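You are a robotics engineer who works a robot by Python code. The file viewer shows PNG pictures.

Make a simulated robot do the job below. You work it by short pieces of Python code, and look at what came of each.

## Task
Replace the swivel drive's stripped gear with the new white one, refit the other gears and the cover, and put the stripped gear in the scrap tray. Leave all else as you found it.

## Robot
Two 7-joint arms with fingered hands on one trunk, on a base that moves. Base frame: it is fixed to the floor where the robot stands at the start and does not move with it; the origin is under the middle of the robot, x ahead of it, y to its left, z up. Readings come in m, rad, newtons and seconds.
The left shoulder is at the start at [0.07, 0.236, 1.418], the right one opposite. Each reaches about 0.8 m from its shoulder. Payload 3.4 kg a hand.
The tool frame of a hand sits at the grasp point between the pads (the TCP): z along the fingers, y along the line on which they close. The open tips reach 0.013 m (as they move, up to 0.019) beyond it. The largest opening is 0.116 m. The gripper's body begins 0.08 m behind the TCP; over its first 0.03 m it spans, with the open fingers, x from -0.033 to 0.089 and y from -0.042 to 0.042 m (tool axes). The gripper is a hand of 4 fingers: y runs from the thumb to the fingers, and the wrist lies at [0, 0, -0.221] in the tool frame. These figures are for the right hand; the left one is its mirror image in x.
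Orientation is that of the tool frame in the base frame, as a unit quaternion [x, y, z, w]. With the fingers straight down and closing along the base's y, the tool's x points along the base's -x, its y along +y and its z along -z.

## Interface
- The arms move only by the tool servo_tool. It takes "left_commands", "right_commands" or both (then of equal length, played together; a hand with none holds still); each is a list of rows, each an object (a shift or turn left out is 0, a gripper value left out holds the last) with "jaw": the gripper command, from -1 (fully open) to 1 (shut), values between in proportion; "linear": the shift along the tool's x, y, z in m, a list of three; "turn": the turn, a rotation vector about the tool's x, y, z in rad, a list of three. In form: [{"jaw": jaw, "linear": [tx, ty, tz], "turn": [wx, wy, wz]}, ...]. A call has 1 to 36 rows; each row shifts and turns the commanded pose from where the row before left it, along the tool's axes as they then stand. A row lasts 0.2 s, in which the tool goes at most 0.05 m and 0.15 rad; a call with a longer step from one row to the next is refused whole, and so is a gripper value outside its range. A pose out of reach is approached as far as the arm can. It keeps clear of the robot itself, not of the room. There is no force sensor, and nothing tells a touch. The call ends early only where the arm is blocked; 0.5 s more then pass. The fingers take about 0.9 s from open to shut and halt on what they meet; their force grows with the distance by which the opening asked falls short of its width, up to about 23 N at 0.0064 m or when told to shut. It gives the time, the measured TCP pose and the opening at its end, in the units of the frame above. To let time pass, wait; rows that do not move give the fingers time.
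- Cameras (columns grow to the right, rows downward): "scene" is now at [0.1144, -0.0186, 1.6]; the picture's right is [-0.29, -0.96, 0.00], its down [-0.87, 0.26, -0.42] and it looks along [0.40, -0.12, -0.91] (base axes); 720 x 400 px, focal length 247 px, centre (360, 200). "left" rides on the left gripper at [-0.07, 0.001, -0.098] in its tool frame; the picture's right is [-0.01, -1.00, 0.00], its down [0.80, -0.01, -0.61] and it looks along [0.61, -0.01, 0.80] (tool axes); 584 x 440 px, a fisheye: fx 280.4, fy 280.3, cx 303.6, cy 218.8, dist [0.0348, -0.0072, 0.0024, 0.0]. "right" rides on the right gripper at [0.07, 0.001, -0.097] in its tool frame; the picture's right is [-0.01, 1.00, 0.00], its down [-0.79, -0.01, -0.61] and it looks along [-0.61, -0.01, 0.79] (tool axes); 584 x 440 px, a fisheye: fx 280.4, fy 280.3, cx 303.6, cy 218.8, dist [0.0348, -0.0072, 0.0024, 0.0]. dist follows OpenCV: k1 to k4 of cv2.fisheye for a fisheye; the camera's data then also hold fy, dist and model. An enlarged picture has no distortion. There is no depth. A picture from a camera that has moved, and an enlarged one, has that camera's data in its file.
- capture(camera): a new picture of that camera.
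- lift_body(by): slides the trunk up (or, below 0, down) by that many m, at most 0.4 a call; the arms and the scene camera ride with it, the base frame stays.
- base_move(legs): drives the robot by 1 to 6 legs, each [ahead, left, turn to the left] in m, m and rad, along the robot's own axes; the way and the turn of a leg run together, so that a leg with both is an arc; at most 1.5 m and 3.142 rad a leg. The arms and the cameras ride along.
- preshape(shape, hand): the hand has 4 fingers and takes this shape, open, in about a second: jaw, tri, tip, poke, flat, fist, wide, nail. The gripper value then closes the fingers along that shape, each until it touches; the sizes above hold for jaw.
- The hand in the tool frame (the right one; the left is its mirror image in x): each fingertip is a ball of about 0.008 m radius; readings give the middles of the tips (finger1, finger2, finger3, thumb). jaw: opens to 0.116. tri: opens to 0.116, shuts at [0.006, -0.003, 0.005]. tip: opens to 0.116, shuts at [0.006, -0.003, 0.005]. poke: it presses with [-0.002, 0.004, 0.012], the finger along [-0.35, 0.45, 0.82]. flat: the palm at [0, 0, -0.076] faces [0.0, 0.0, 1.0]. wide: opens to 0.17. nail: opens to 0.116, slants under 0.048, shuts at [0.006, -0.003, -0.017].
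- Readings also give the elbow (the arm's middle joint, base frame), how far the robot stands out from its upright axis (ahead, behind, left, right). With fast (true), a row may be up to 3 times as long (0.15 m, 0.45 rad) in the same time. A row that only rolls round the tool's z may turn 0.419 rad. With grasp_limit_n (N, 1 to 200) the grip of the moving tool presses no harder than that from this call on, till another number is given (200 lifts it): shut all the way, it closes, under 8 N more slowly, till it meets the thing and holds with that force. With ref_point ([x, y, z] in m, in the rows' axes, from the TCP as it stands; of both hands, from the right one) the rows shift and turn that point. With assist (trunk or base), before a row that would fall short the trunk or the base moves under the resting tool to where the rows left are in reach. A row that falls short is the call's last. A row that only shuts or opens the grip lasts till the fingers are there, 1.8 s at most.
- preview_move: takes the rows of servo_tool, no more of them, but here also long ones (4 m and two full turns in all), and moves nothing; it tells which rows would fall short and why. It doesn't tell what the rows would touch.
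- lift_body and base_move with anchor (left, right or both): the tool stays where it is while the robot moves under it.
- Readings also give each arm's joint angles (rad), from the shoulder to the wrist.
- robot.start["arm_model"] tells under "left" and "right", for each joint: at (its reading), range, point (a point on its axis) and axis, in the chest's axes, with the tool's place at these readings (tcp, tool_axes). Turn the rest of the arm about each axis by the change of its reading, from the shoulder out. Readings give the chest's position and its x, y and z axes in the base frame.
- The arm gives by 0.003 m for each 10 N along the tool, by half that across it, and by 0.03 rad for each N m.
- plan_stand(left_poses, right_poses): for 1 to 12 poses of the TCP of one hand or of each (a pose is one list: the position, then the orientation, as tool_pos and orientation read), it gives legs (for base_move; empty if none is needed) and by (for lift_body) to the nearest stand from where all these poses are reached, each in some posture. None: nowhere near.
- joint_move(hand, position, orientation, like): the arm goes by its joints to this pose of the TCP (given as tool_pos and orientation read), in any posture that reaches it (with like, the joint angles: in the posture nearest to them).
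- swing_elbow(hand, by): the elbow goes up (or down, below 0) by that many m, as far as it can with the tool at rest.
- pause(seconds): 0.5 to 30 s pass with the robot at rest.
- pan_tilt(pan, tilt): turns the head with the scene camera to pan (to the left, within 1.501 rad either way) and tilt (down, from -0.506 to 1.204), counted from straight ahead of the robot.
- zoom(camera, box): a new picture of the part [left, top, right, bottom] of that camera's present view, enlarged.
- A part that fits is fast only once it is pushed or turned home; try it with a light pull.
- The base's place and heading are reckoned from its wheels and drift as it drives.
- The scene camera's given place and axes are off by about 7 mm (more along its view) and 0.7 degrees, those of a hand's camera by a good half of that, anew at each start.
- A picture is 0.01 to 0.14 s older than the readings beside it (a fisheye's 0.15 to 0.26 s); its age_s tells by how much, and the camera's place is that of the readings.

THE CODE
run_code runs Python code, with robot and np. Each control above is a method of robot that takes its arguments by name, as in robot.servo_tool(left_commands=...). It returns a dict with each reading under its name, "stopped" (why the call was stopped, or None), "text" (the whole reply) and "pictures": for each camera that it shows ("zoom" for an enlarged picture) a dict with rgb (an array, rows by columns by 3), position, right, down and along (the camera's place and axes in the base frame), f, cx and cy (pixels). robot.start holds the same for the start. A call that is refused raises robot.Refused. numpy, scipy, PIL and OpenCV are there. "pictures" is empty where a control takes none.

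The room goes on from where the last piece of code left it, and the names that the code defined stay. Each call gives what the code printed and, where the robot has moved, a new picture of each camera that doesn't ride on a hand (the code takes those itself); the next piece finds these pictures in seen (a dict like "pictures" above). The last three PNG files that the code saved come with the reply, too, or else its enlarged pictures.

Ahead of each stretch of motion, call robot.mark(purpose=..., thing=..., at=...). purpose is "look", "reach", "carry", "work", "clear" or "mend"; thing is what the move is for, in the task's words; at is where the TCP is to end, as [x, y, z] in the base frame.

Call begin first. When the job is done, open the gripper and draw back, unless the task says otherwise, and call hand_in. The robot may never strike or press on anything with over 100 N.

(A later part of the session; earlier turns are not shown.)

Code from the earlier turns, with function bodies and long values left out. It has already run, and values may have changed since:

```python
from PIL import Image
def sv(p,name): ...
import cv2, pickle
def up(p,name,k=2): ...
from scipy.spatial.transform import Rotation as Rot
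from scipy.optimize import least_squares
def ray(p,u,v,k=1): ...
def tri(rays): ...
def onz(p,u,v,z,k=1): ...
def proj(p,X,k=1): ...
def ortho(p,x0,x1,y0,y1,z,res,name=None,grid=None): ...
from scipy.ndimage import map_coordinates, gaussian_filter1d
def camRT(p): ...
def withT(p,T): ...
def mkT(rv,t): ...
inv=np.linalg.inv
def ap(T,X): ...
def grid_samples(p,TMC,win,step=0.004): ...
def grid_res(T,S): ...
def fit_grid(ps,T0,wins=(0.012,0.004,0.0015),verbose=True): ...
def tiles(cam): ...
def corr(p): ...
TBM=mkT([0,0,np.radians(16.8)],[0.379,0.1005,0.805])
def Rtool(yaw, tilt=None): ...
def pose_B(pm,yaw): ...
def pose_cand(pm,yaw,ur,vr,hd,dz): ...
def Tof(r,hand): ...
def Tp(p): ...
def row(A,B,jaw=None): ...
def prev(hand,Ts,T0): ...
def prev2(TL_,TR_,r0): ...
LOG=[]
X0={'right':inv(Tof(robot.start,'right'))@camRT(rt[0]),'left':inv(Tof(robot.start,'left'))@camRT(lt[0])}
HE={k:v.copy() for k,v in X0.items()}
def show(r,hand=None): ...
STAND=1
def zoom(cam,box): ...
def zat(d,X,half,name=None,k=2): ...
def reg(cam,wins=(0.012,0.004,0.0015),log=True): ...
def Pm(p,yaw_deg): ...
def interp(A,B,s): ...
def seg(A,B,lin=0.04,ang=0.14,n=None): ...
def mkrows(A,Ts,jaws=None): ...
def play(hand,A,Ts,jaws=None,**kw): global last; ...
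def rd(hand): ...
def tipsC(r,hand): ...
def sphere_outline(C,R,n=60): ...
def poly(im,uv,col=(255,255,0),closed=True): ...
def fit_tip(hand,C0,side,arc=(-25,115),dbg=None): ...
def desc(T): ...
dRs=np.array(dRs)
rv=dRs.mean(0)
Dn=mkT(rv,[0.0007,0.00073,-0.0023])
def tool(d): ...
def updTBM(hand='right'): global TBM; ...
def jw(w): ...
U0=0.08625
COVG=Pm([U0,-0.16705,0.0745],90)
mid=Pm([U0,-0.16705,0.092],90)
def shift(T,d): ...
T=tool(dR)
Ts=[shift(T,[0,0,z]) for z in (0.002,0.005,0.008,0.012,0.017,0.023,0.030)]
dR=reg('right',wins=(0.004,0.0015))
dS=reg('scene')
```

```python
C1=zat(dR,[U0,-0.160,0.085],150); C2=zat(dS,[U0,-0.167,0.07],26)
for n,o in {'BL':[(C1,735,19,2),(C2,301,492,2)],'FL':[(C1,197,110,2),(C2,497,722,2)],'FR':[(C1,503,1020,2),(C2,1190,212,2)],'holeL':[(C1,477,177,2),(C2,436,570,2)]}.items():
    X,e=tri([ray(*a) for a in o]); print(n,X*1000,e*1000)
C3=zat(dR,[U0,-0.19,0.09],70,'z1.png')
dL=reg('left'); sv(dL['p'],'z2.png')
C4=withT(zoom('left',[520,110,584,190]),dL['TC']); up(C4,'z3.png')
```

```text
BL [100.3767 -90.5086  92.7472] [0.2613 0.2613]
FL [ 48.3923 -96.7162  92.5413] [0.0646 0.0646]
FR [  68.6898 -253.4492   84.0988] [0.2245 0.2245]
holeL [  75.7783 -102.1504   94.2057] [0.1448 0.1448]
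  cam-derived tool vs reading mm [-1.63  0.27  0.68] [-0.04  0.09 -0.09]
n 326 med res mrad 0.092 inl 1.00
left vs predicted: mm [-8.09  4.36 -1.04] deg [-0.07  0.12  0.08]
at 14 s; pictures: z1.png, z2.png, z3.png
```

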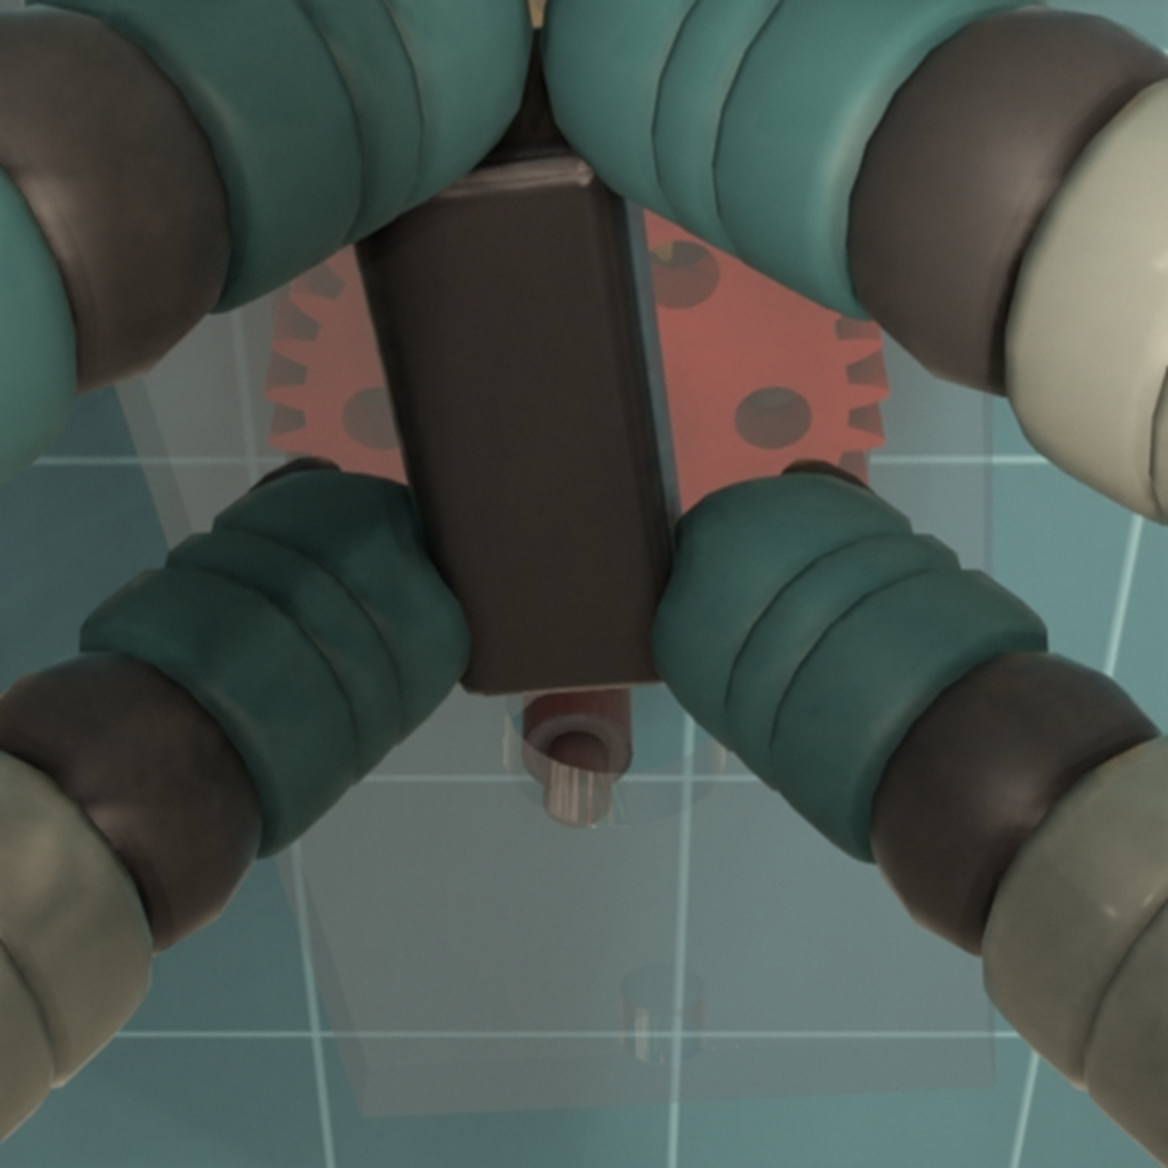

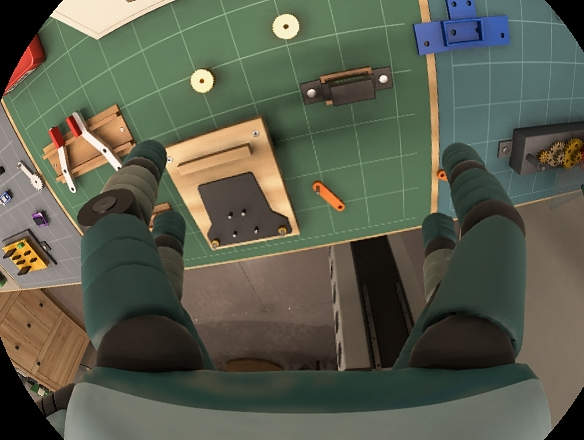

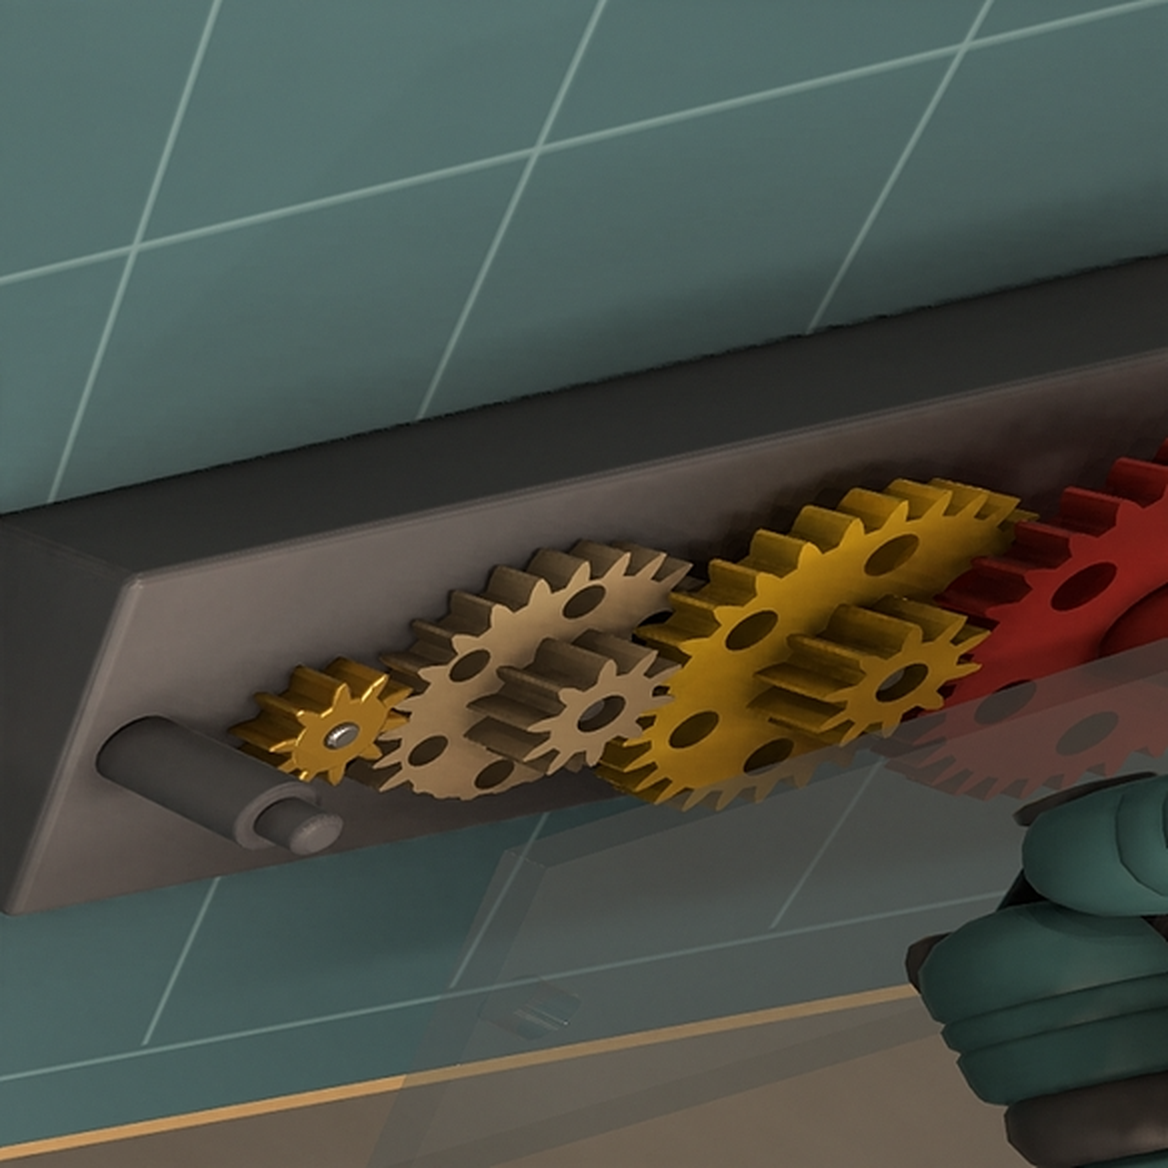

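```python
for n,o in {'shoulder':[(C4,275,812,2),(C2,387,620,2)],'pintop':[(C4,317,832,2),(C2,385,604,2),(C1,581,135,2)],'base':[(C4,125,748,2),(C2,386,677,2)],
 'housBL':[(C4,137,578,2),(C2,276,581,2),(C1,753,70,2)],'g1bore':[(C4,600,713,2),(C1,581,464,2),(C2,609,516,2)]}.items():
    X,e=tri([ray(*a) for a in o]); print(n,X*1000,e*1000)
def onplane(p,u,v,ax,val,k=2):
    o,d=ray(p,u,v,k); return o+d*(val-o[ax])/d[ax]
for n,uv in {'ybore':(902,681),'g1bore':(600,713),'shoulder':(275,812),'base':(125,748),'pinion':(342,735)}.items(): print(n,onplane(C4,*uv,0,U0)*1000)
# finger knuckle in tool frame
pt=withT(dR['p'],HE['right']); print('knuckle',onplane(pt,480,220,0,0.030,1))
Sg=zat(dS,[0.2,-0.17,0.0],80)
ortho(Sg,-0.03,0.5,-0.43,0.1,0.0,0.0005,'z1.png',0.05)
```

```text
shoulder [ 86.5953 -99.1609  54.0554] [0.2139 0.2139]
pintop [ 86.5876 -98.9223  60.9585] [0.2198 0.4388 0.4116]
base [ 86.0218 -98.6355  29.1092] [0.2463 0.2463]
housBL [113.1087 -91.3872  28.4595] [0.2885 0.3149 0.4868]
g1bore [  86.1253 -145.9099   45.5732] [0.0269 0.0637 0.0477]
ybore [  86.25   -174.9159   52.6003]
g1bore [  86.25   -145.7433   45.7096]
shoulder [ 86.25   -99.3289  53.6605]
base [ 86.25   -97.9227  29.5877]
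pinion [  86.25   -120.0359   38.0169]
knuckle [ 0.03    0.0444 -0.0449]
at 14 s; pictures: z1.png
```

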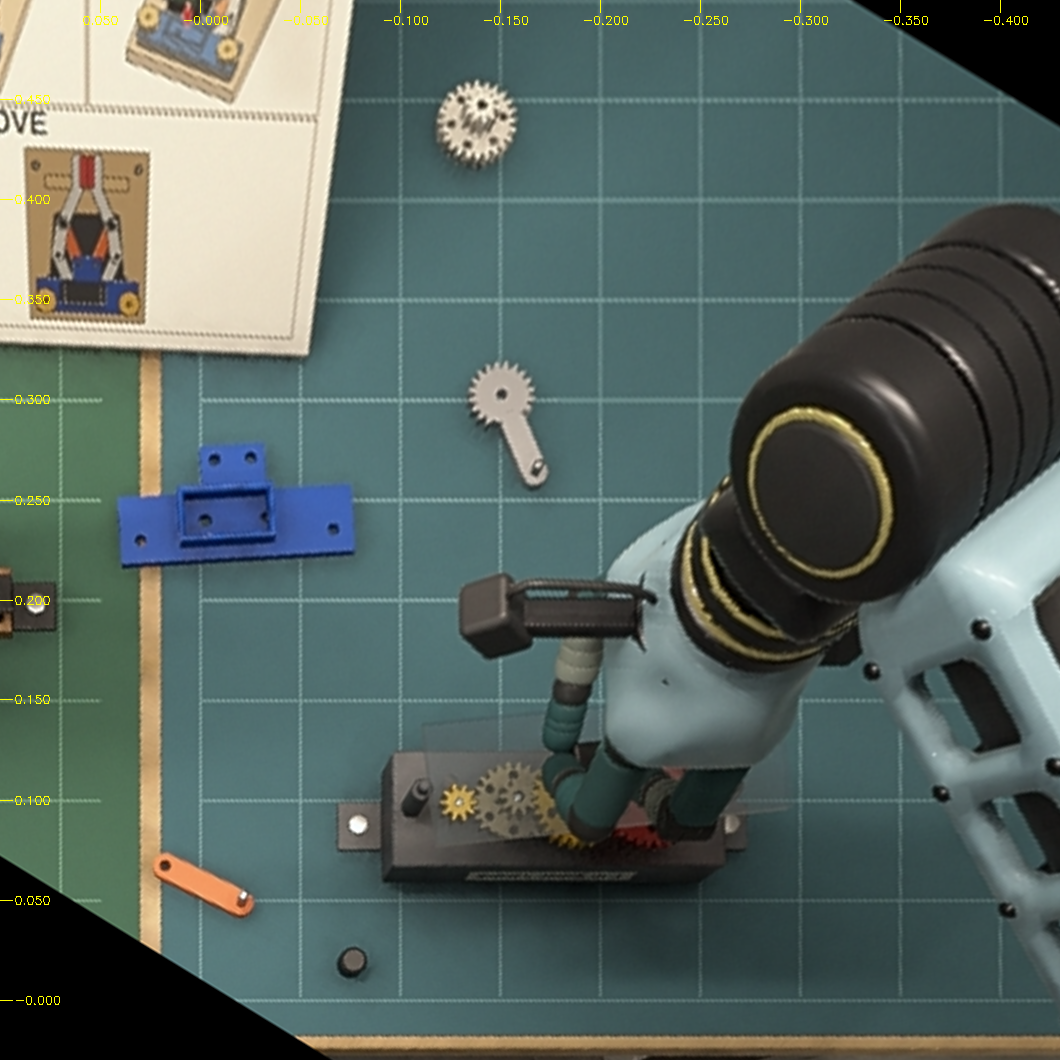

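```python
def path(A,B,via=(),vmax=0.04,v0=0.012,v1=0.006,acc=0.014,rad=0.03,rot=(0.0,0.8),amax=0.14):
    """flowing path from pose A to pose B through via points; per-row steps"""
    P=[A[:3,3]]+[np.array(v,float) for v in via]+[B[:3,3]]
    pts=[P[0]]
    for i in range(1,len(P)-1):
        a,b,c=P[i-1],P[i],P[i+1]; la=np.linalg.norm(b-a); lc=np.linalg.norm(c-b)
        ra=min(rad,la*(0.5 if i>1 else 0.6)); rc=min(rad,lc*(0.5 if i<len(P)-2 else 0.6))
        s=b+(a-b)/la*ra; e=b+(c-b)/lc*rc
        for t in np.linspace(0,1,15): pts.append((1-t)**2*s+2*t*(1-t)*b+t*t*e)
    pts.append(P[-1]); pts=np.array(pts)
    S=np.r_[0,np.cumsum(np.linalg.norm(np.diff(pts,axis=0),axis=1))]; L=S[-1]
    ang=Rot.from_matrix(A[:3,:3].T@B[:3,:3]).magnitude()
    if ang>1e-3: vmax=min(vmax,amax*L*(rot[1]-rot[0])/ang)
    for n in range(1,80):
        i=np.arange(n); st=np.minimum(np.minimum(v0+acc*i,v1+acc*(n-1-i)),vmax)
        if st.sum()>=L: break
    s=np.cumsum(st)*L/st.sum(); Ts=[]
    for x in s:
        T=interp(A,B,float(np.clip((x/L-rot[0])/(rot[1]-rot[0]),0,1))); T[:3,3]=[np.interp(x,S,pts[:,k]) for k in range(3)]; Ts.append(T)
    return Ts
def rotM(T,rv,about=None):
    B=T.copy(); R=Rot.from_rotvec(rv).as_matrix(); B[:3,:3]=R@T[:3,:3]
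    if about is not None: B[:3,3]=np.array(about)+R@(T[:3,3]-np.array(about))
    return B
def mark(purpose,thing,T): robot.mark(purpose=purpose,thing=thing,at=[round(float(x),4) for x in ap(TBM,T[:3,3])])
T=tool(dR)
B=rotM(rotM(T,[0,0,np.radians(-7.4)]),[np.radians(-2.6),0,0]); B[:3,3]=[0.168,-0.080,0.0195]
Ts=path(T,B,via=[[0.168,-0.10,0.104]],vmax=0.025,v0=0.008,v1=0.004,acc=0.007,rad=0.035)
print(len(Ts)); print(np.array([t[:3,3] for t in Ts])*1000)
mark('carry','cover',B)
r=play('right',T,Ts)
dR=reg('right',wins=(0.004,0.0015)); print(desc(tool(dR)))
C1=zat(dR,[0.168,-0.075,0.006],150,'z2.png')
dS=reg('scene'); C2=zat(dS,[0.166,-0.085,0.006],26,'z3.png')
```

```text
11
[[  91.5211 -161.9386  101.8562]
 [ 101.9141 -153.5215  102.1475]
 [ 117.1571 -141.1765  102.5748]
 [ 134.4787 -127.1481  103.0603]
 [ 151.5193 -112.9469  101.8461]
 [ 164.3555  -99.7009   90.1633]
 [ 168.      -91.9134   69.8339]
 [ 168.      -86.7783   48.1383]
 [ 168.      -83.081    32.5174]
 [ 168.      -80.8216   22.9713]
 [ 168.      -80.       19.5   ]]
t 16.4 stopped None base [0.1253, 0.1118, 0.04] chest [0.1282, 0.1124, 1.2805]
right TCP mat mm [167.8  -79.49  20.65] yaw 82.68 z [ 0.0012 -0.0422 -0.9991] w 0.0175 elbow mat [-0.086 -0.245  0.252] q [0.545, 0.236, -0.983, 1.478, 0.539, -1.639, 0.775]
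 tips [[0.0196, 0.006, -0.0004], [-0.0192, 0.0125, 0.0021], [-0.0177, -0.0128, 0.0026], [0.0187, -0.0084, -0.0001]]
  cam-derived tool vs reading mm [0.03 0.99 0.71] [0.05 0.01 0.15]
n 536 med res mrad 0.112 inl 1.00
right vs predicted: mm [-0.58 -1.21  1.87] deg [-0.   -0.09 -0.11]
p [168.01 -80.8   21.81] yaw 82.57 z [-0.0021 -0.0416]
n 1052 med res mrad 0.082 inl 1.00
scene vs predicted: mm [-0.16 -0.34  0.35] deg [-0.02 -0.03  0.02]
at 16 s; pictures: scene, z2.png, z3.png
```

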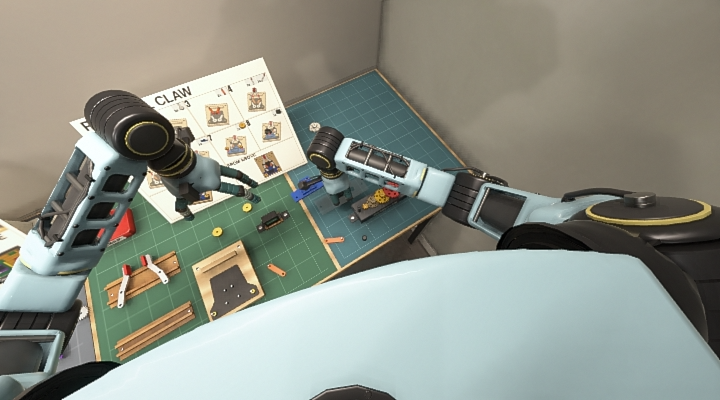

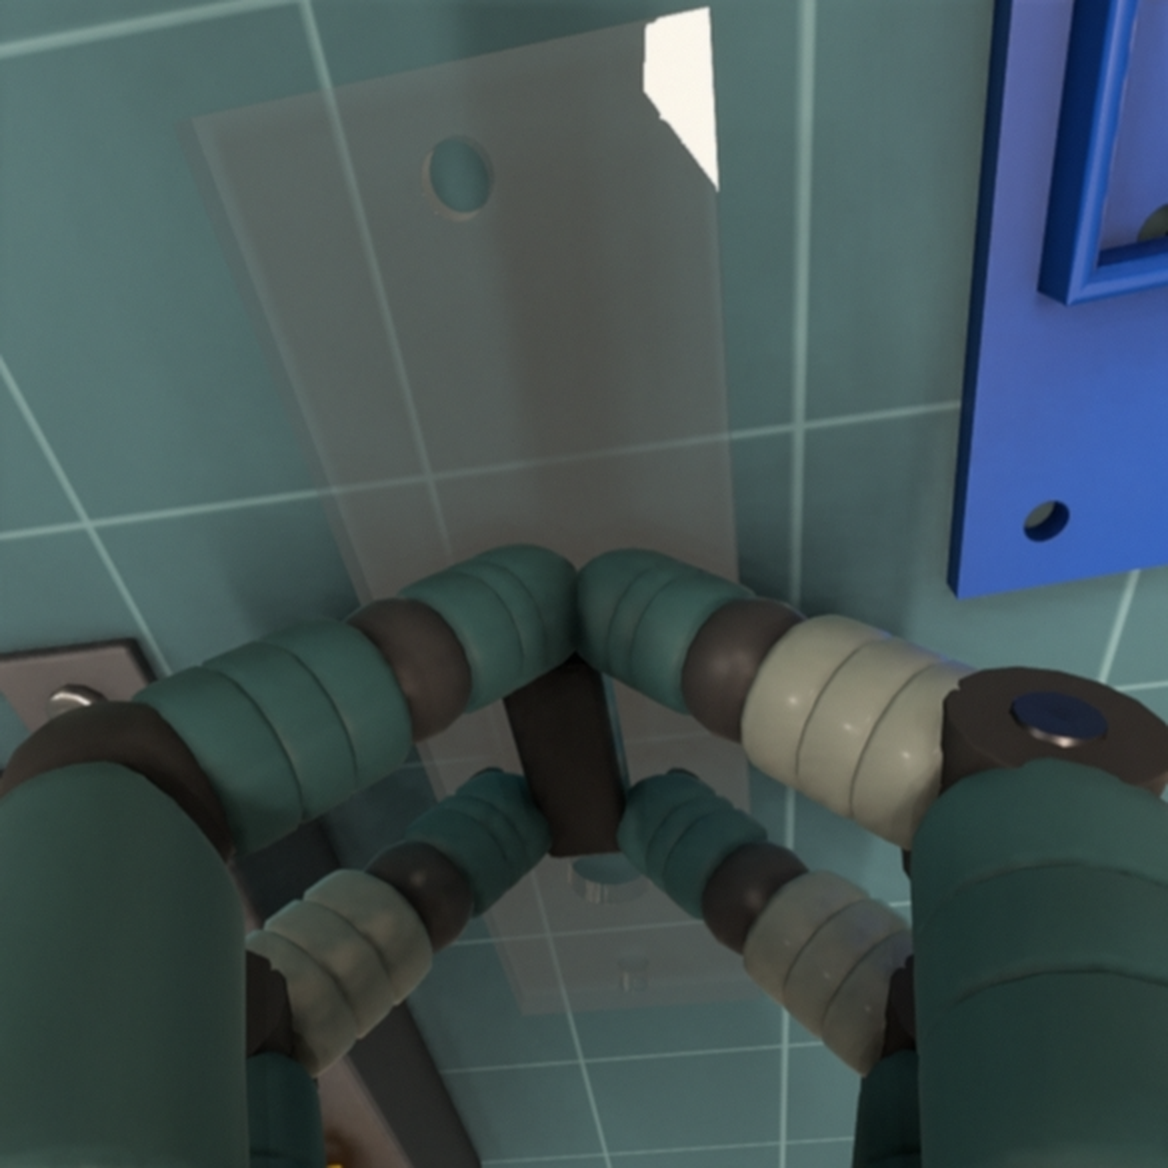

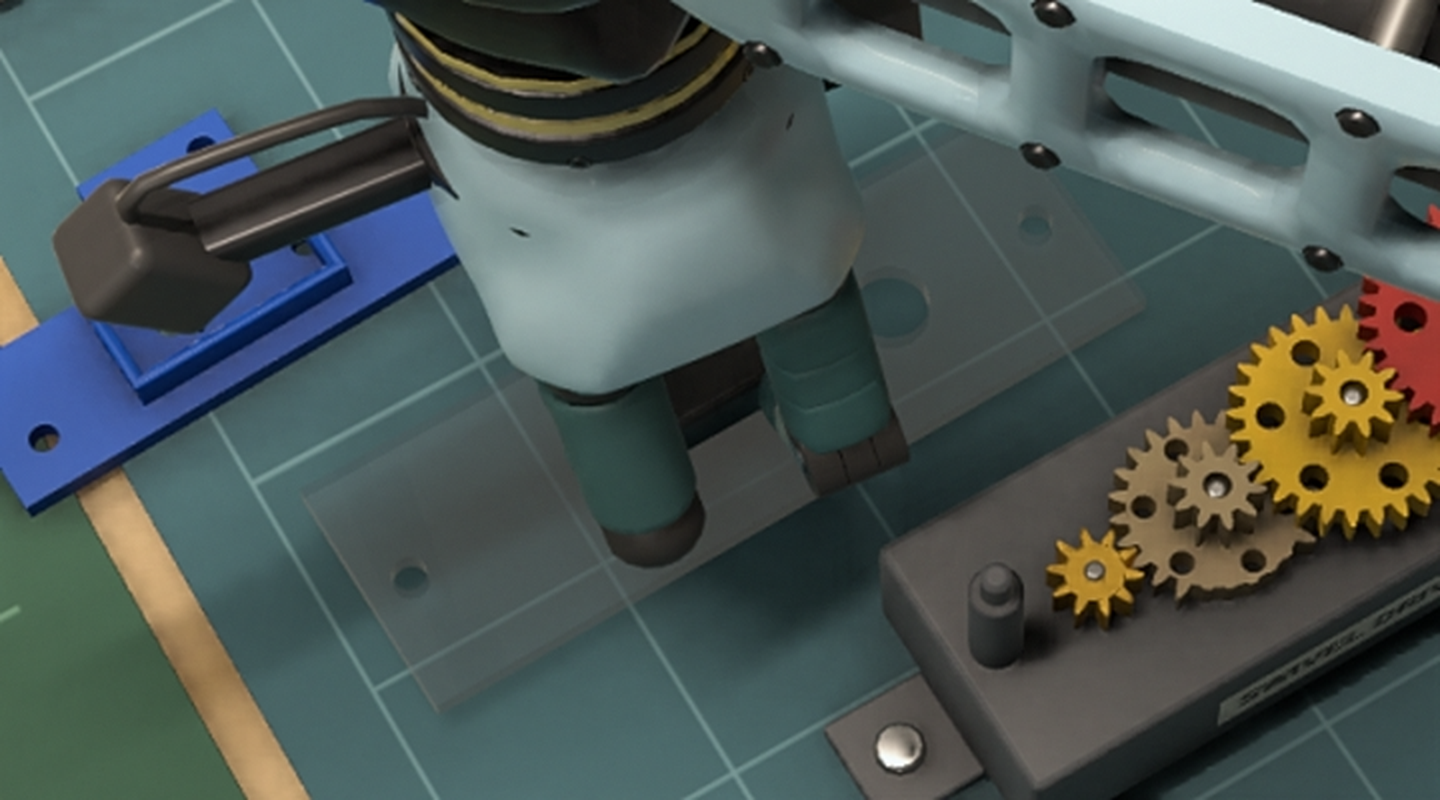

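```python
for n,o in {'BL':[(C1,709,7,2),(C2,304,496,2)],'FL':[(C1,192,119,2),(C2,436,707,2)],'FR':[(C1,523,1014,2),(C2,1143,303,2)],'holeL':[(C1,459,178,2),(C2,410,576,2)],'holeR':[(C1,633,983,2),(C2,1036,222,2)]}.items():
    X,e=tri([ray(*a) for a in o]); print(n,X*1000,e*1000)
print('yellow shaft',onplane(C2,1352,394,0,U0)*1000,'g1',onplane(C2,1217,486,0,U0)*1000)
```

```text
BL [189.4863  -6.9394   6.322 ] [0.0615 0.0615]
FL [137.5229  -8.1587   7.6968] [0.1039 0.1039]
FR [ 140.9822 -166.6549    6.8717] [0.798 0.798]
holeL [163.0816 -16.4698   8.712 ] [0.1813 0.1813]
holeR [ 166.4069 -157.651     7.953 ] [0.4022 0.4022]
yellow shaft [  86.25   -174.5124   52.3794] g1 [  86.25   -145.9081   45.0852]
at 16 s; pictures: none, as the robot has not moved
```

```python
CMD={}
def rowT(rw): return mkT(rw['turn'],rw['linear'])
_play=play
def play(hand,A,Ts,jaws=None,**kw):
    r=_play(hand,A,Ts,jaws,**kw)
    if hand in CMD: CMD[hand]=CMD[hand]@inv(A)@Ts[-1]
    return r
def look(hand,wins=(0.006,0.0015)):
    d=reg(hand,wins=wins); T=tool(d); print('TRUE',desc(T))
    if hand in CMD:
        C=CMD[hand]; print('true-cmd mm',np.round((T[:3,3]-C[:3,3])*1000,2),'rot mrad',np.round(Rot.from_matrix(T[:3,:3]@C[:3,:3].T).as_rotvec()*1000,1))
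    return d
T=tool(dR); CMD['right']=T.copy()
B=shift(T,[0,0,-0.0025])
r=play('right',T,[B,B,B,B],[None,jw(0.020),jw(0.028),jw(0.032)])
VR,VY,V1=-0.2067,-0.1747,-0.14582
H=Pm([U0,VR,0.078],90)
mark('reach','red gear',Pm([U0,VR,0.053],90))
Ts=path(B,H,via=[[0.168,-0.085,0.105],[U0+0.005,VR+0.005,0.108]],vmax=0.04,v0=0.012,v1=0.008,rad=0.035,rot=(0.15,0.8))
print(np.array([t[:3,3] for t in Ts])*1000)
js=[None,None]+list(np.linspace(jw(0.032),jw(0.053),4)[1:]); js+=[None]*(len(Ts)-len(js))
r=play('right',B,Ts,js)
dR=look('right')
R1=zat(dR,[U0,-0.185,0.05],100,'z2.png')
```

```text
t 17.7 stopped None base [0.1254, 0.1118, 0.04] chest [0.1281, 0.1126, 1.2805]
right TCP mat mm [167.73 -80.41  17.25] yaw 82.68 z [ 0.0018 -0.0394 -0.9992] w 0.0313 elbow mat [-0.088 -0.24   0.251] q [0.543, 0.236, -0.983, 1.473, 0.539, -1.632, 0.773]
 tips [[0.0185, 0.0237, 0.0048], [-0.0193, 0.0237, 0.0046], [-0.019, -0.0242, 0.005], [0.0175, -0.0242, 0.0056]]
[[ 168.0066  -81.3258   30.0677]
 [ 168.0046  -82.4682   53.367 ]
 [ 166.0771  -87.1182   88.6011]
 [ 150.2201 -112.03    105.5975]
 [ 130.509  -142.0059  106.4654]
 [ 110.7936 -171.9836  107.2361]
 [  93.319  -197.9953  101.4366]
 [  87.4144 -205.5356   84.9862]
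 [  86.25   -206.7      78.    ]]
t 20.0 stopped None base [0.1254, 0.1118, 0.04] chest [0.1284, 0.1122, 1.2781]
right TCP mat mm [  86.19 -207.58   74.25] yaw 89.87 z [ 0.0016  0.0012 -1.    ] w 0.0518 elbow mat [-0.182 -0.357  0.282] q [0.34, 0.761, -0.74, 2.011, 0.787, -1.684, 0.581]
 tips [[0.0189, 0.0342, 0.0056], [-0.0182, 0.0343, 0.0045], [-0.0192, -0.0345, 0.0042], [0.0194, -0.0336, 0.0053]]
  cam-derived tool vs reading mm [ 1.97  0.94 -1.23] [ 0.06 -0.06  0.06]
n 579 med res mrad 0.138 inl 1.00
right vs predicted: mm [-0.19 -1.04  1.88] deg [ 0.03  0.05 -0.  ]
TRUE p [  87.05 -206.61   77.32] yaw 89.83 z [0.0013 0.0007]
true-cmd mm [ 0.8   0.09 -0.68] rot mrad [ 0.7 -1.3 -2.9]
at 20 s; pictures: scene, z2.png
```

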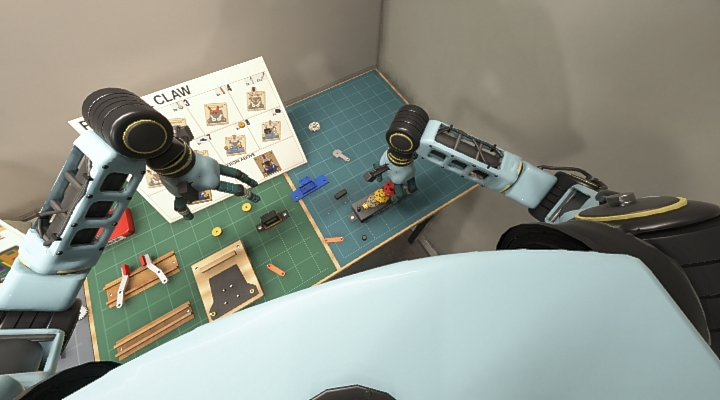

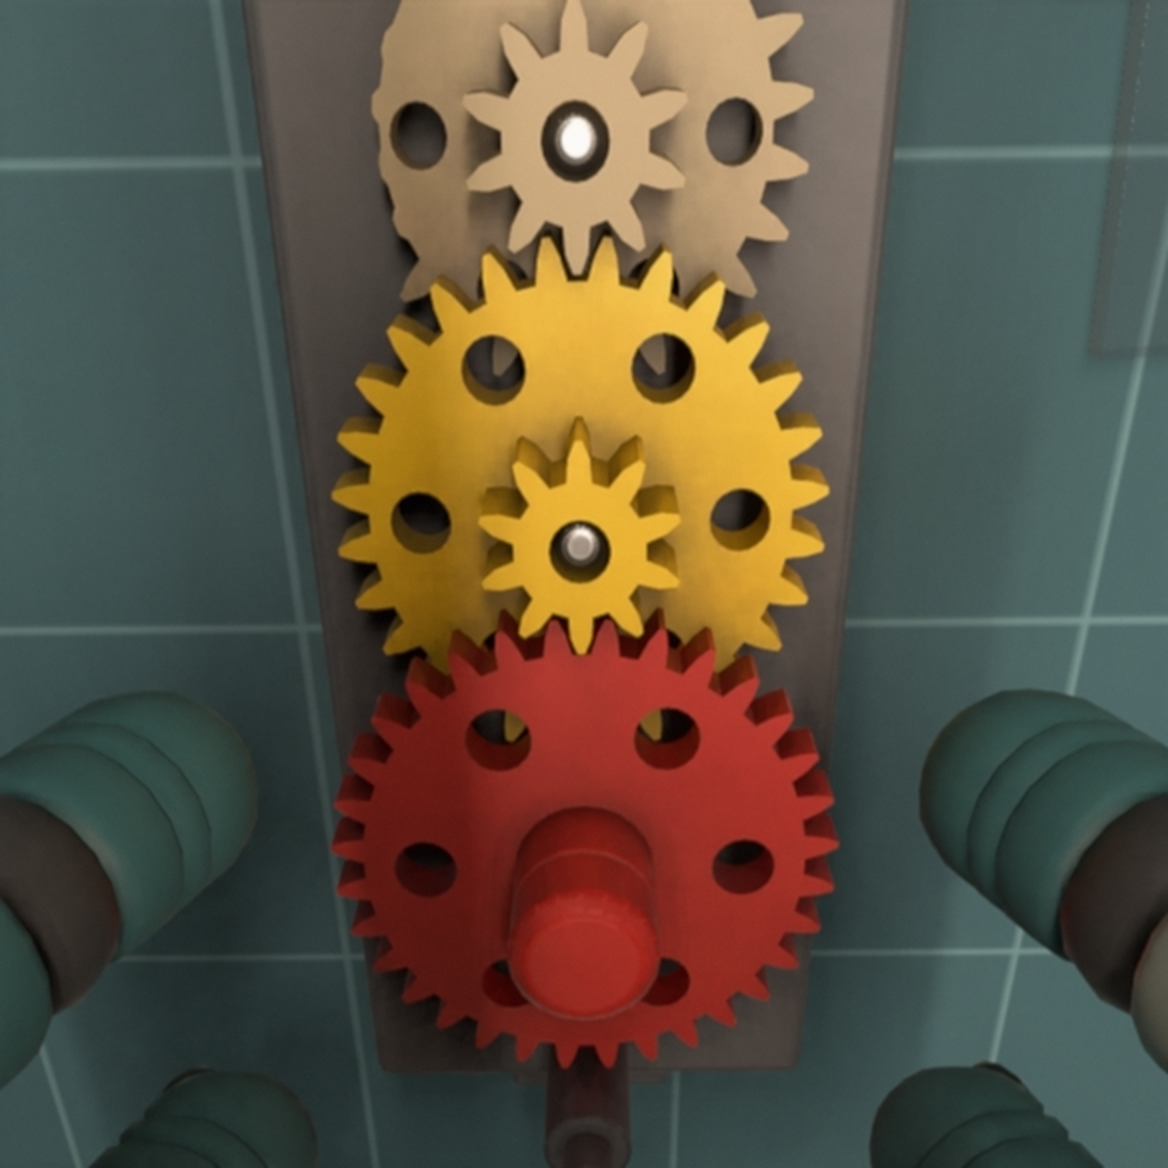

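```python
def teeth_pts(N,ph,hs,z,m=0.0015):
    """flank points + normals of top face; hs = half thickness at 3 radii"""
    rp=m*N/2; rs=np.array([rp-0.0012,rp-0.0006,rp,rp+0.0005,rp+0.001])
    hh=np.polyval(np.polyfit([-0.0012,0,0.001],hs,2),rs-rp); sl=np.polyval(np.polyder(np.polyfit([-0.0012,0,0.001],hs,2)),rs-rp)
    P=[];Nn=[]
    for k in range(N):
        a=ph+2*np.pi*k/N; e=np.array([np.cos(a),np.sin(a),0]); t=np.array([-np.sin(a),np.cos(a),0])
        for s in(1,-1):
            for r_,h_,d_ in zip(rs,hh,sl):
                P.append(e*r_+s*t*h_+[0,0,z]); n=s*t-d_*e; Nn.append(n/np.linalg.norm(n))
    return np.array(P),np.array(Nn)
def circ_pts(c,r,n,inward=True):
    a=np.linspace(0,2*np.pi,n,endpoint=False); e=np.c_[np.cos(a),np.sin(a),0*a]
    return np.array(c)+r*e,(-e if inward else e)
GM={'g1':dict(N=24,hs=[0.00125,0.00095,0.0005],rc=0.01302,rh=0.0023,hp=0.0087,ps=[0.0011,0.00095,0.0005],rb=0.0026),
    'yel':dict(N=28,hs=[0.00125,0.00095,0.0005],rc=0.01452,rh=0.0026,hp=0.0087,ps=[0.0011,0.00095,0.0005],rb=0.0026),
    'red':dict(N=32,hs=[0.00125,0.00095,0.0005],rc=0.01604,rh=0.0029,hp=None)}
def gear_model(g,pph=0.0):
    # gear frame: origin middle of wheel's top face, x along u in the as-found phase
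    parts=[teeth_pts(g['N'],np.pi/g['N'],g['hs'],0)]
    parts+=[circ_pts([g['rc']*np.cos(a),g['rc']*np.sin(a),0],g['rh'],32) for a in np.arange(6)*np.pi/3]
    if g['hp']: parts+=[teeth_pts(10,np.pi/2+pph,g['ps'],g['hp']),circ_pts([0,0,g['hp']],g['rb'],32)]
    return np.vstack([p[0] for p in parts]),np.vstack([p[1] for p in parts]),np.concatenate([np.full(len(p[0]),i) for i,p in enumerate(parts)])
def visible(g,P,lab,Tg,cam,balls=()):
    c=ap(inv(Tg),cam); ok=np.ones(len(P),bool)
    hh,rr=(g['hp'],0.0093) if g['hp'] else (0.017,0.0075)
    for s in np.linspace(0,1,8):
        Q=P+(c-P)*((s*hh-P[:,2])/(c[2]-P[:,2]))[:,None]
        ok&=~((lab<7)&(np.hypot(Q[:,0],Q[:,1])<rr))
    return ok
def edge_search(p,Pw,Nw,win,iscol,thr=4.0):
    rgb=p.get('_f')
    if rgb is None: rgb=p['_f']=cv2.GaussianBlur(p['rgb'].astype(np.float32),(0,0),0.7)
    H,W=rgb.shape[:2]; s=np.linspace(-win,win,41)
    Q=Pw[:,None]+s[None,:,None]*Nw[:,None]; uv=proj(p,Q.reshape(-1,3))
    c=np.stack([map_coordinates(rgb[...,k],[uv[:,1]-.5,uv[:,0]-.5],order=1,mode='nearest') for k in range(3)],-1).reshape(len(Pw),41,3)
    uv=uv.reshape(len(Pw),41,2); inb=(uv[...,0].min(1)>1)&(uv[...,0].max(1)<W-1)&(uv[...,1].min(1)>1)&(uv[...,1].max(1)<H-1)
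    dpx=np.linalg.norm(uv[:,1]-uv[:,0],axis=1)
    gm=np.linalg.norm(np.gradient(c,axis=1),axis=2)/np.maximum(dpx,1e-6)[:,None]
    # first strong edge met from the face's side
    out=np.full(len(Pw),np.nan); 
    for n in np.where(inb)[0]:
        g_=gm[n]; mx=g_[1:-1].max()
        if mx<thr: continue
        pk=[k for k in range(1,40) if g_[k]>=g_[k-1] and g_[k]>g_[k+1] and g_[k]>max(thr,0.3*mx)]
        if not pk: continue
        k=min(pk,key=lambda k:abs(k-20)+ (0 if k<20 else 1))
        kin=max(0,k-int(np.ceil(2.5/max(dpx[n],1e-3))))
        if iscol is not None and not iscol(c[n,kin]): continue
        y0,y1,y2=g_[k-1:k+2]; out[n]=s[k]+0.5*(y0-y2)/(y0-2*y1+y2-1e-9)*(s[1]-s[0])
    return out
COL={'red':lambda c:c[0]>1.8*c[1] and c[0]>60,'yel':lambda c:c[0]>1.9*c[2] and c[1]>1.5*c[2] and c[0]>70,'g1':lambda c:c[0]>c[1]*0.98 and c[0]>c[2] and c[0]<1.9*c[2] and c[0]>95}
def fit_gear(name,ps,T0,wins=(0.0012,0.0007,0.0004,0.0004),free=(0,1,2,3,4,5),shape=False,pph=0.0,draw=None,excl=None):
    g=GM[name]; T=T0.copy()
    keys=[('hs',0),('hs',1),('hs',2),('rc',None),('rh',None)]+([('ps',0),('ps',1),('ps',2),('rb',None),('hp',None)] if g['hp'] else [])
    for w in wins:
        P,Nn,lab=gear_model(g,pph); ob=[]
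        for p in ps:
            ok=visible(g,P,lab,T,p['position']); Pw=ap(T,P); Nw=Nn@T[:3,:3].T
            if excl is not None: ok&=~excl(Pw,p)
            o=edge_search(p,Pw,Nw,w,COL[name]); ok&=np.isfinite(o); i=np.where(ok)[0]
            X=Pw[i]+o[i,None]*Nw[i]; tg=np.cross(T[:3,2],Nw[i]); n=np.cross(X-p['position'],tg); n/=np.linalg.norm(n,axis=1)[:,None]
            ob.append((i,X,n))
        def mk(x):
            v=np.zeros(6); v[list(free)]=x[:len(free)]; g2=dict(g)
            if shape:
                g2={k:(list(a) if isinstance(a,list) else a) for k,a in g.items()}
                for (k,j),dx in zip(keys,x[len(free):]):
                    if j is None: g2[k]+=dx
                    else: g2[k][j]+=dx
            return T@mkT(v[:3],v[3:]),g2
        def f(x):
            T2,g2=mk(x); Pw=ap(T2,gear_model(g2,pph)[0] if shape else P)
            return np.concatenate([((Pw[i]-X)*n).sum(1) for i,X,n in ob])*1000
        n0=len(free)+(len(keys) if shape else 0)
        s=least_squares(f,np.zeros(n0),loss='cauchy',f_scale=max(0.04,w*1000*0.15),x_scale=0.001)
        T,g=mk(s.x)
    if shape: GM[name]=g
    print(name,'n',len(s.fun),'med %.3f'%np.median(abs(s.fun)),'centre',np.round(T[:3,3]*1000,2),'phase %.2f'%np.degrees(np.arctan2(T[1,0],T[0,0])),'tilt',np.round(T[:2,2],4))
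    if draw:
        ims=[]
        for p,(i,X,n) in zip(ps,ob):
            im=cv2.resize(p['rgb'],None,fx=2,fy=2,interpolation=cv2.INTER_CUBIC)
            uv=proj(p,ap(T,gear_model(g,pph)[0]),2)
            for k,q in enumerate(uv): cv2.circle(im,(int(q[0]),int(q[1])),1,(0,255,255) if k in set(i) else (255,0,255),-1)
            ims.append(im)
        Hh=max(a.shape[0] for a in ims); Image.fromarray(np.hstack([np.pad(a,((0,Hh-a.shape[0]),(0,0),(0,0))) for a in ims])).save(draw)
    return T
dS=reg('scene'); Sd=zat(dS,[U0,-0.165,0.045],16)
Ld=withT(zoom('left',[530,120,584,180]),dL['TC'])
G0={}
for i,(n,v,z) in enumerate((('g1',V1,0.0368),('yel',VY,0.0439),('red',VR,0.0508))):
    p=zat(dR,[U0,v,z],55)
    T=fit_gear(n,[p,Sd],mkT([0,0,0],[U0,v,z]),wins=(0.0007,0.0004,0.0004),free=(2,3,4,5),shape=True,draw='z%d.png'%(i+1)); G0[n]=T
    print(GM[n])
    fit_gear(n,[p],T,wins=(0.0004,0.0004))
```

```text
n 1346 med res mrad 0.071 inl 1.00
scene vs predicted: mm [-0.06 -0.07  0.09] deg [-0.01 -0.01  0.  ]
g1 n 806 med 0.024 centre [  86.18 -145.94   36.49] phase -0.00 tilt [0. 0.]
{'N': 24, 'hs': [np.float64(0.001191467645095953), np.float64(0.0009162514344906003), np.float64(0.0005085551906613945)], 'rc': np.float64(0.013024956207360515), 'rh': np.float64(0.0023467973446536124), 'hp': np.float64(0.008935790213663275), 'ps': [np.float64(0.0010242827740342816), np.float64(0.0008699694162610652), np.float64(0.0005067119394740798)], 'rb': np.float64(0.002643425070410915)}
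g1 n 422 med 0.013 centre [  86.18 -145.94   36.55] phase 0.00 tilt [-0.0001  0.0002]
yel n 975 med 0.027 centre [  86.17 -174.85   43.6 ] phase -0.00 tilt [0. 0.]
{'N': 28, 'hs': [np.float64(0.001190488101617914), np.float64(0.0009069381958061626), np.float64(0.000517872650026183)], 'rc': np.float64(0.014518853724566502), 'rh': np.float64(0.0027403686014786047), 'hp': np.float64(0.008978249384497356), 'ps': [np.float64(0.0010226756997285934), np.float64(0.0008763254634171429), np.float64(0.0005095430918891266)], 'rb': np.float64(0.002634385737394591)}
yel n 501 med 0.012 centre [  86.17 -174.85   43.68] phase -0.00 tilt [0.0006 0.001 ]
red n 756 med 0.022 centre [  86.17 -206.72   50.75] phase 0.01 tilt [0. 0.]
{'N': 32, 'hs': [np.float64(0.0011804137882288678), np.float64(0.0009031873394835294), np.float64(0.0005148211312129909)], 'rc': np.float64(0.01601560565416556), 'rh': np.float64(0.0031413352816027666), 'hp': None}
red n 482 med 0.011 centre [  86.17 -206.75   50.71] phase 0.00 tilt [-0.0002  0.0012]
at 20 s; pictures: none, as the robot has not moved
```

```python
U0=0.08617; V1,VY,VR=-0.14594,-0.17485,-0.20673
T=tool(dR); B=Pm([U0,VR,0.0532],90)
Ts=path(T,B,v0=0.012,v1=0.004,acc=0.006)
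js=list(np.linspace(jw(0.053),jw(0.046),len(Ts)+1)[1:])
r=play('right',T,Ts+[B,B,B],js+[jw(0.041),jw(0.0355),None],grasp_limit_n=10)
dR=look('right')
R1=zat(dR,[U0,VR,0.05],85,'z1.png')
Tg=fit_gear('red',[R1],G0['red'],wins=(0.001,0.0005,0.0004))
```

```text
t 22.6 stopped None base [0.1254, 0.1118, 0.04] chest [0.1288, 0.1122, 1.2781]
right TCP mat mm [  85.3  -209.51   51.05] yaw 90.35 z [ 0.  0. -1.] w 0.0363 elbow mat [-0.182 -0.349  0.279] q [0.319, 0.749, -0.766, 1.955, 0.752, -1.625, 0.555]
 tips [[0.0188, 0.025, 0.0042], [-0.0193, 0.0249, 0.0038], [-0.0185, -0.0252, 0.0039], [0.0189, -0.0248, 0.004]]
  cam-derived tool vs reading mm [2.59 1.61 0.54] [-0.07 -0.1   0.09]
n 500 med res mrad 0.150 inl 1.00
right vs predicted: mm [-0.77 -0.75  0.9 ] deg [ 0.09 -0.04 -0.08]
TRUE p [  86.05 -207.51   51.3 ] yaw 90.31 z [-0.0002 -0.0002]
true-cmd mm [ 0.71 -0.67 -2.58] rot mrad [ 0.5 -1.1  2.5]
red n 449 med 0.020 centre [  85.94 -206.75   50.77] phase 0.75 tilt [-0.0001  0.0014]
at 23 s; pictures: scene, z1.png
```

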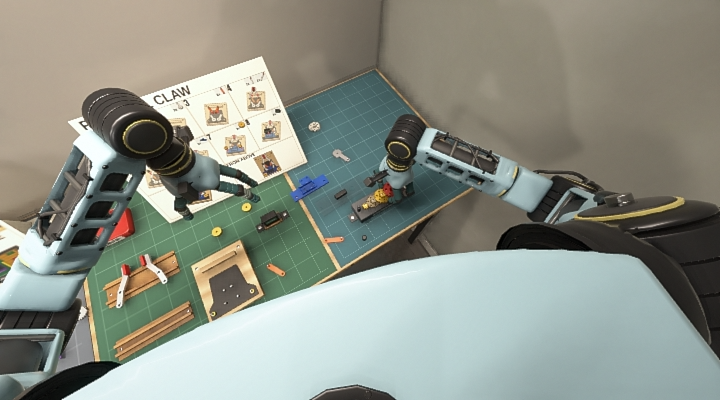

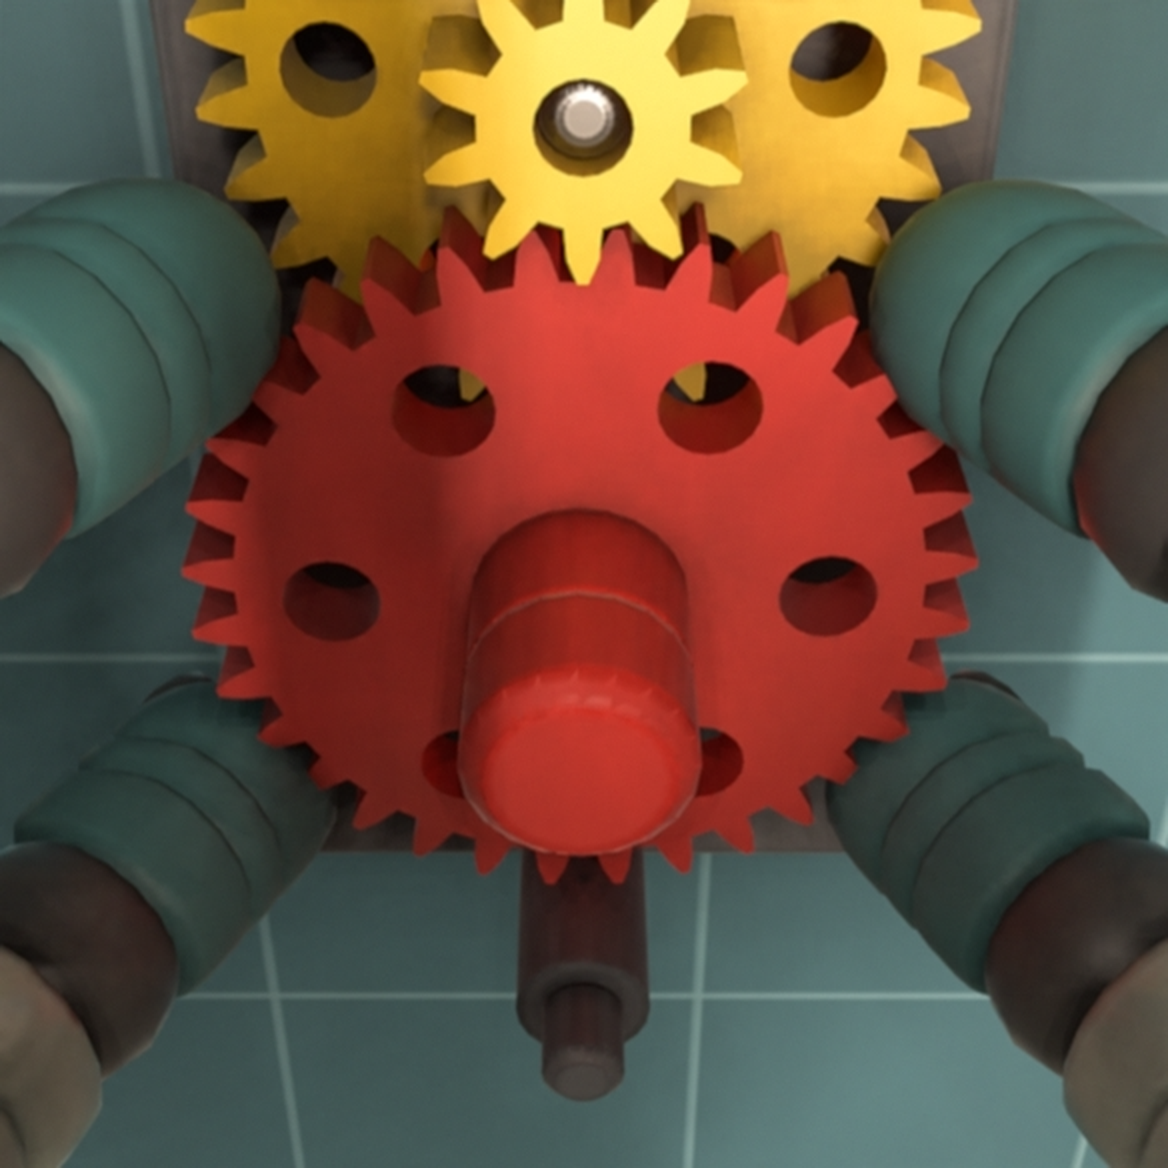

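```python
T=tool(dR); CMD['right']=T.copy(); RedInHand0=inv(T)@Tg
Ts=[shift(T,[0,0,z]) for z in (0.003,0.007,0.012,0.018,0.026,0.035)]
mark('work','red gear',Ts[-1])
r=play('right',T,Ts)
dR=look('right')
Tg=tool(dR)@RedInHand0
R1=zat(dR,Tg[:3,3]+[0,0.012,0],110,'z1.png')
Tg=fit_gear('red',[R1],Tg,wins=(0.0015,0.0007,0.0004)); print('in hand',desc(inv(tool(dR))@Tg),'was',desc(RedInHand0))
dS=reg('scene'); Sd=zat(dS,[U0,-0.19,0.055],18,'z2.png')
Ld=withT(zoom('left',[545,120,584,190]),dL['TC']); up(Ld,'z3.png')
```

```text
t 24.6 stopped None base [0.1253, 0.1118, 0.04] chest [0.1285, 0.1122, 1.278]
right TCP mat mm [  85.99 -207.21   87.05] yaw 90.35 z [ 0.  0. -1.] w 0.0376 elbow mat [-0.18  -0.36   0.284] q [0.353, 0.766, -0.728, 2.033, 0.806, -1.716, 0.583]
 tips [[0.0188, 0.025, 0.0042], [-0.0193, 0.0249, 0.0038], [-0.0185, -0.0252, 0.0039], [0.0184, -0.0258, 0.0042]]
  cam-derived tool vs reading mm [1.56 1.82 0.65] [-0.02  0.07  0.03]
n 600 med res mrad 0.125 inl 1.00
right vs predicted: mm [-1.79 -0.96 -0.49] deg [-0.07  0.06  0.02]
TRUE p [  86.14 -206.71   85.99] yaw 90.34 z [0.0014 0.0001]
true-cmd mm [ 0.09  0.8  -0.31] rot mrad [ 0.3 -1.6  0.6]
red n 434 med 0.034 centre [  85.75 -205.76   84.95] phase 1.79 tilt [-0.0083  0.0058]
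in hand p [ 0.95 -0.38  1.04] yaw 88.55 z [ 0.006  -0.0068] was p [ 0.76 -0.11  0.54] yaw 89.55 z [ 0.0012 -0.0003]
n 1336 med res mrad 0.069 inl 1.00
scene vs predicted: mm [-0.21 -0.02  0.1 ] deg [ 0.   -0.01  0.01]
at 25 s; pictures: scene, z1.png, z2.png, z3.png
```

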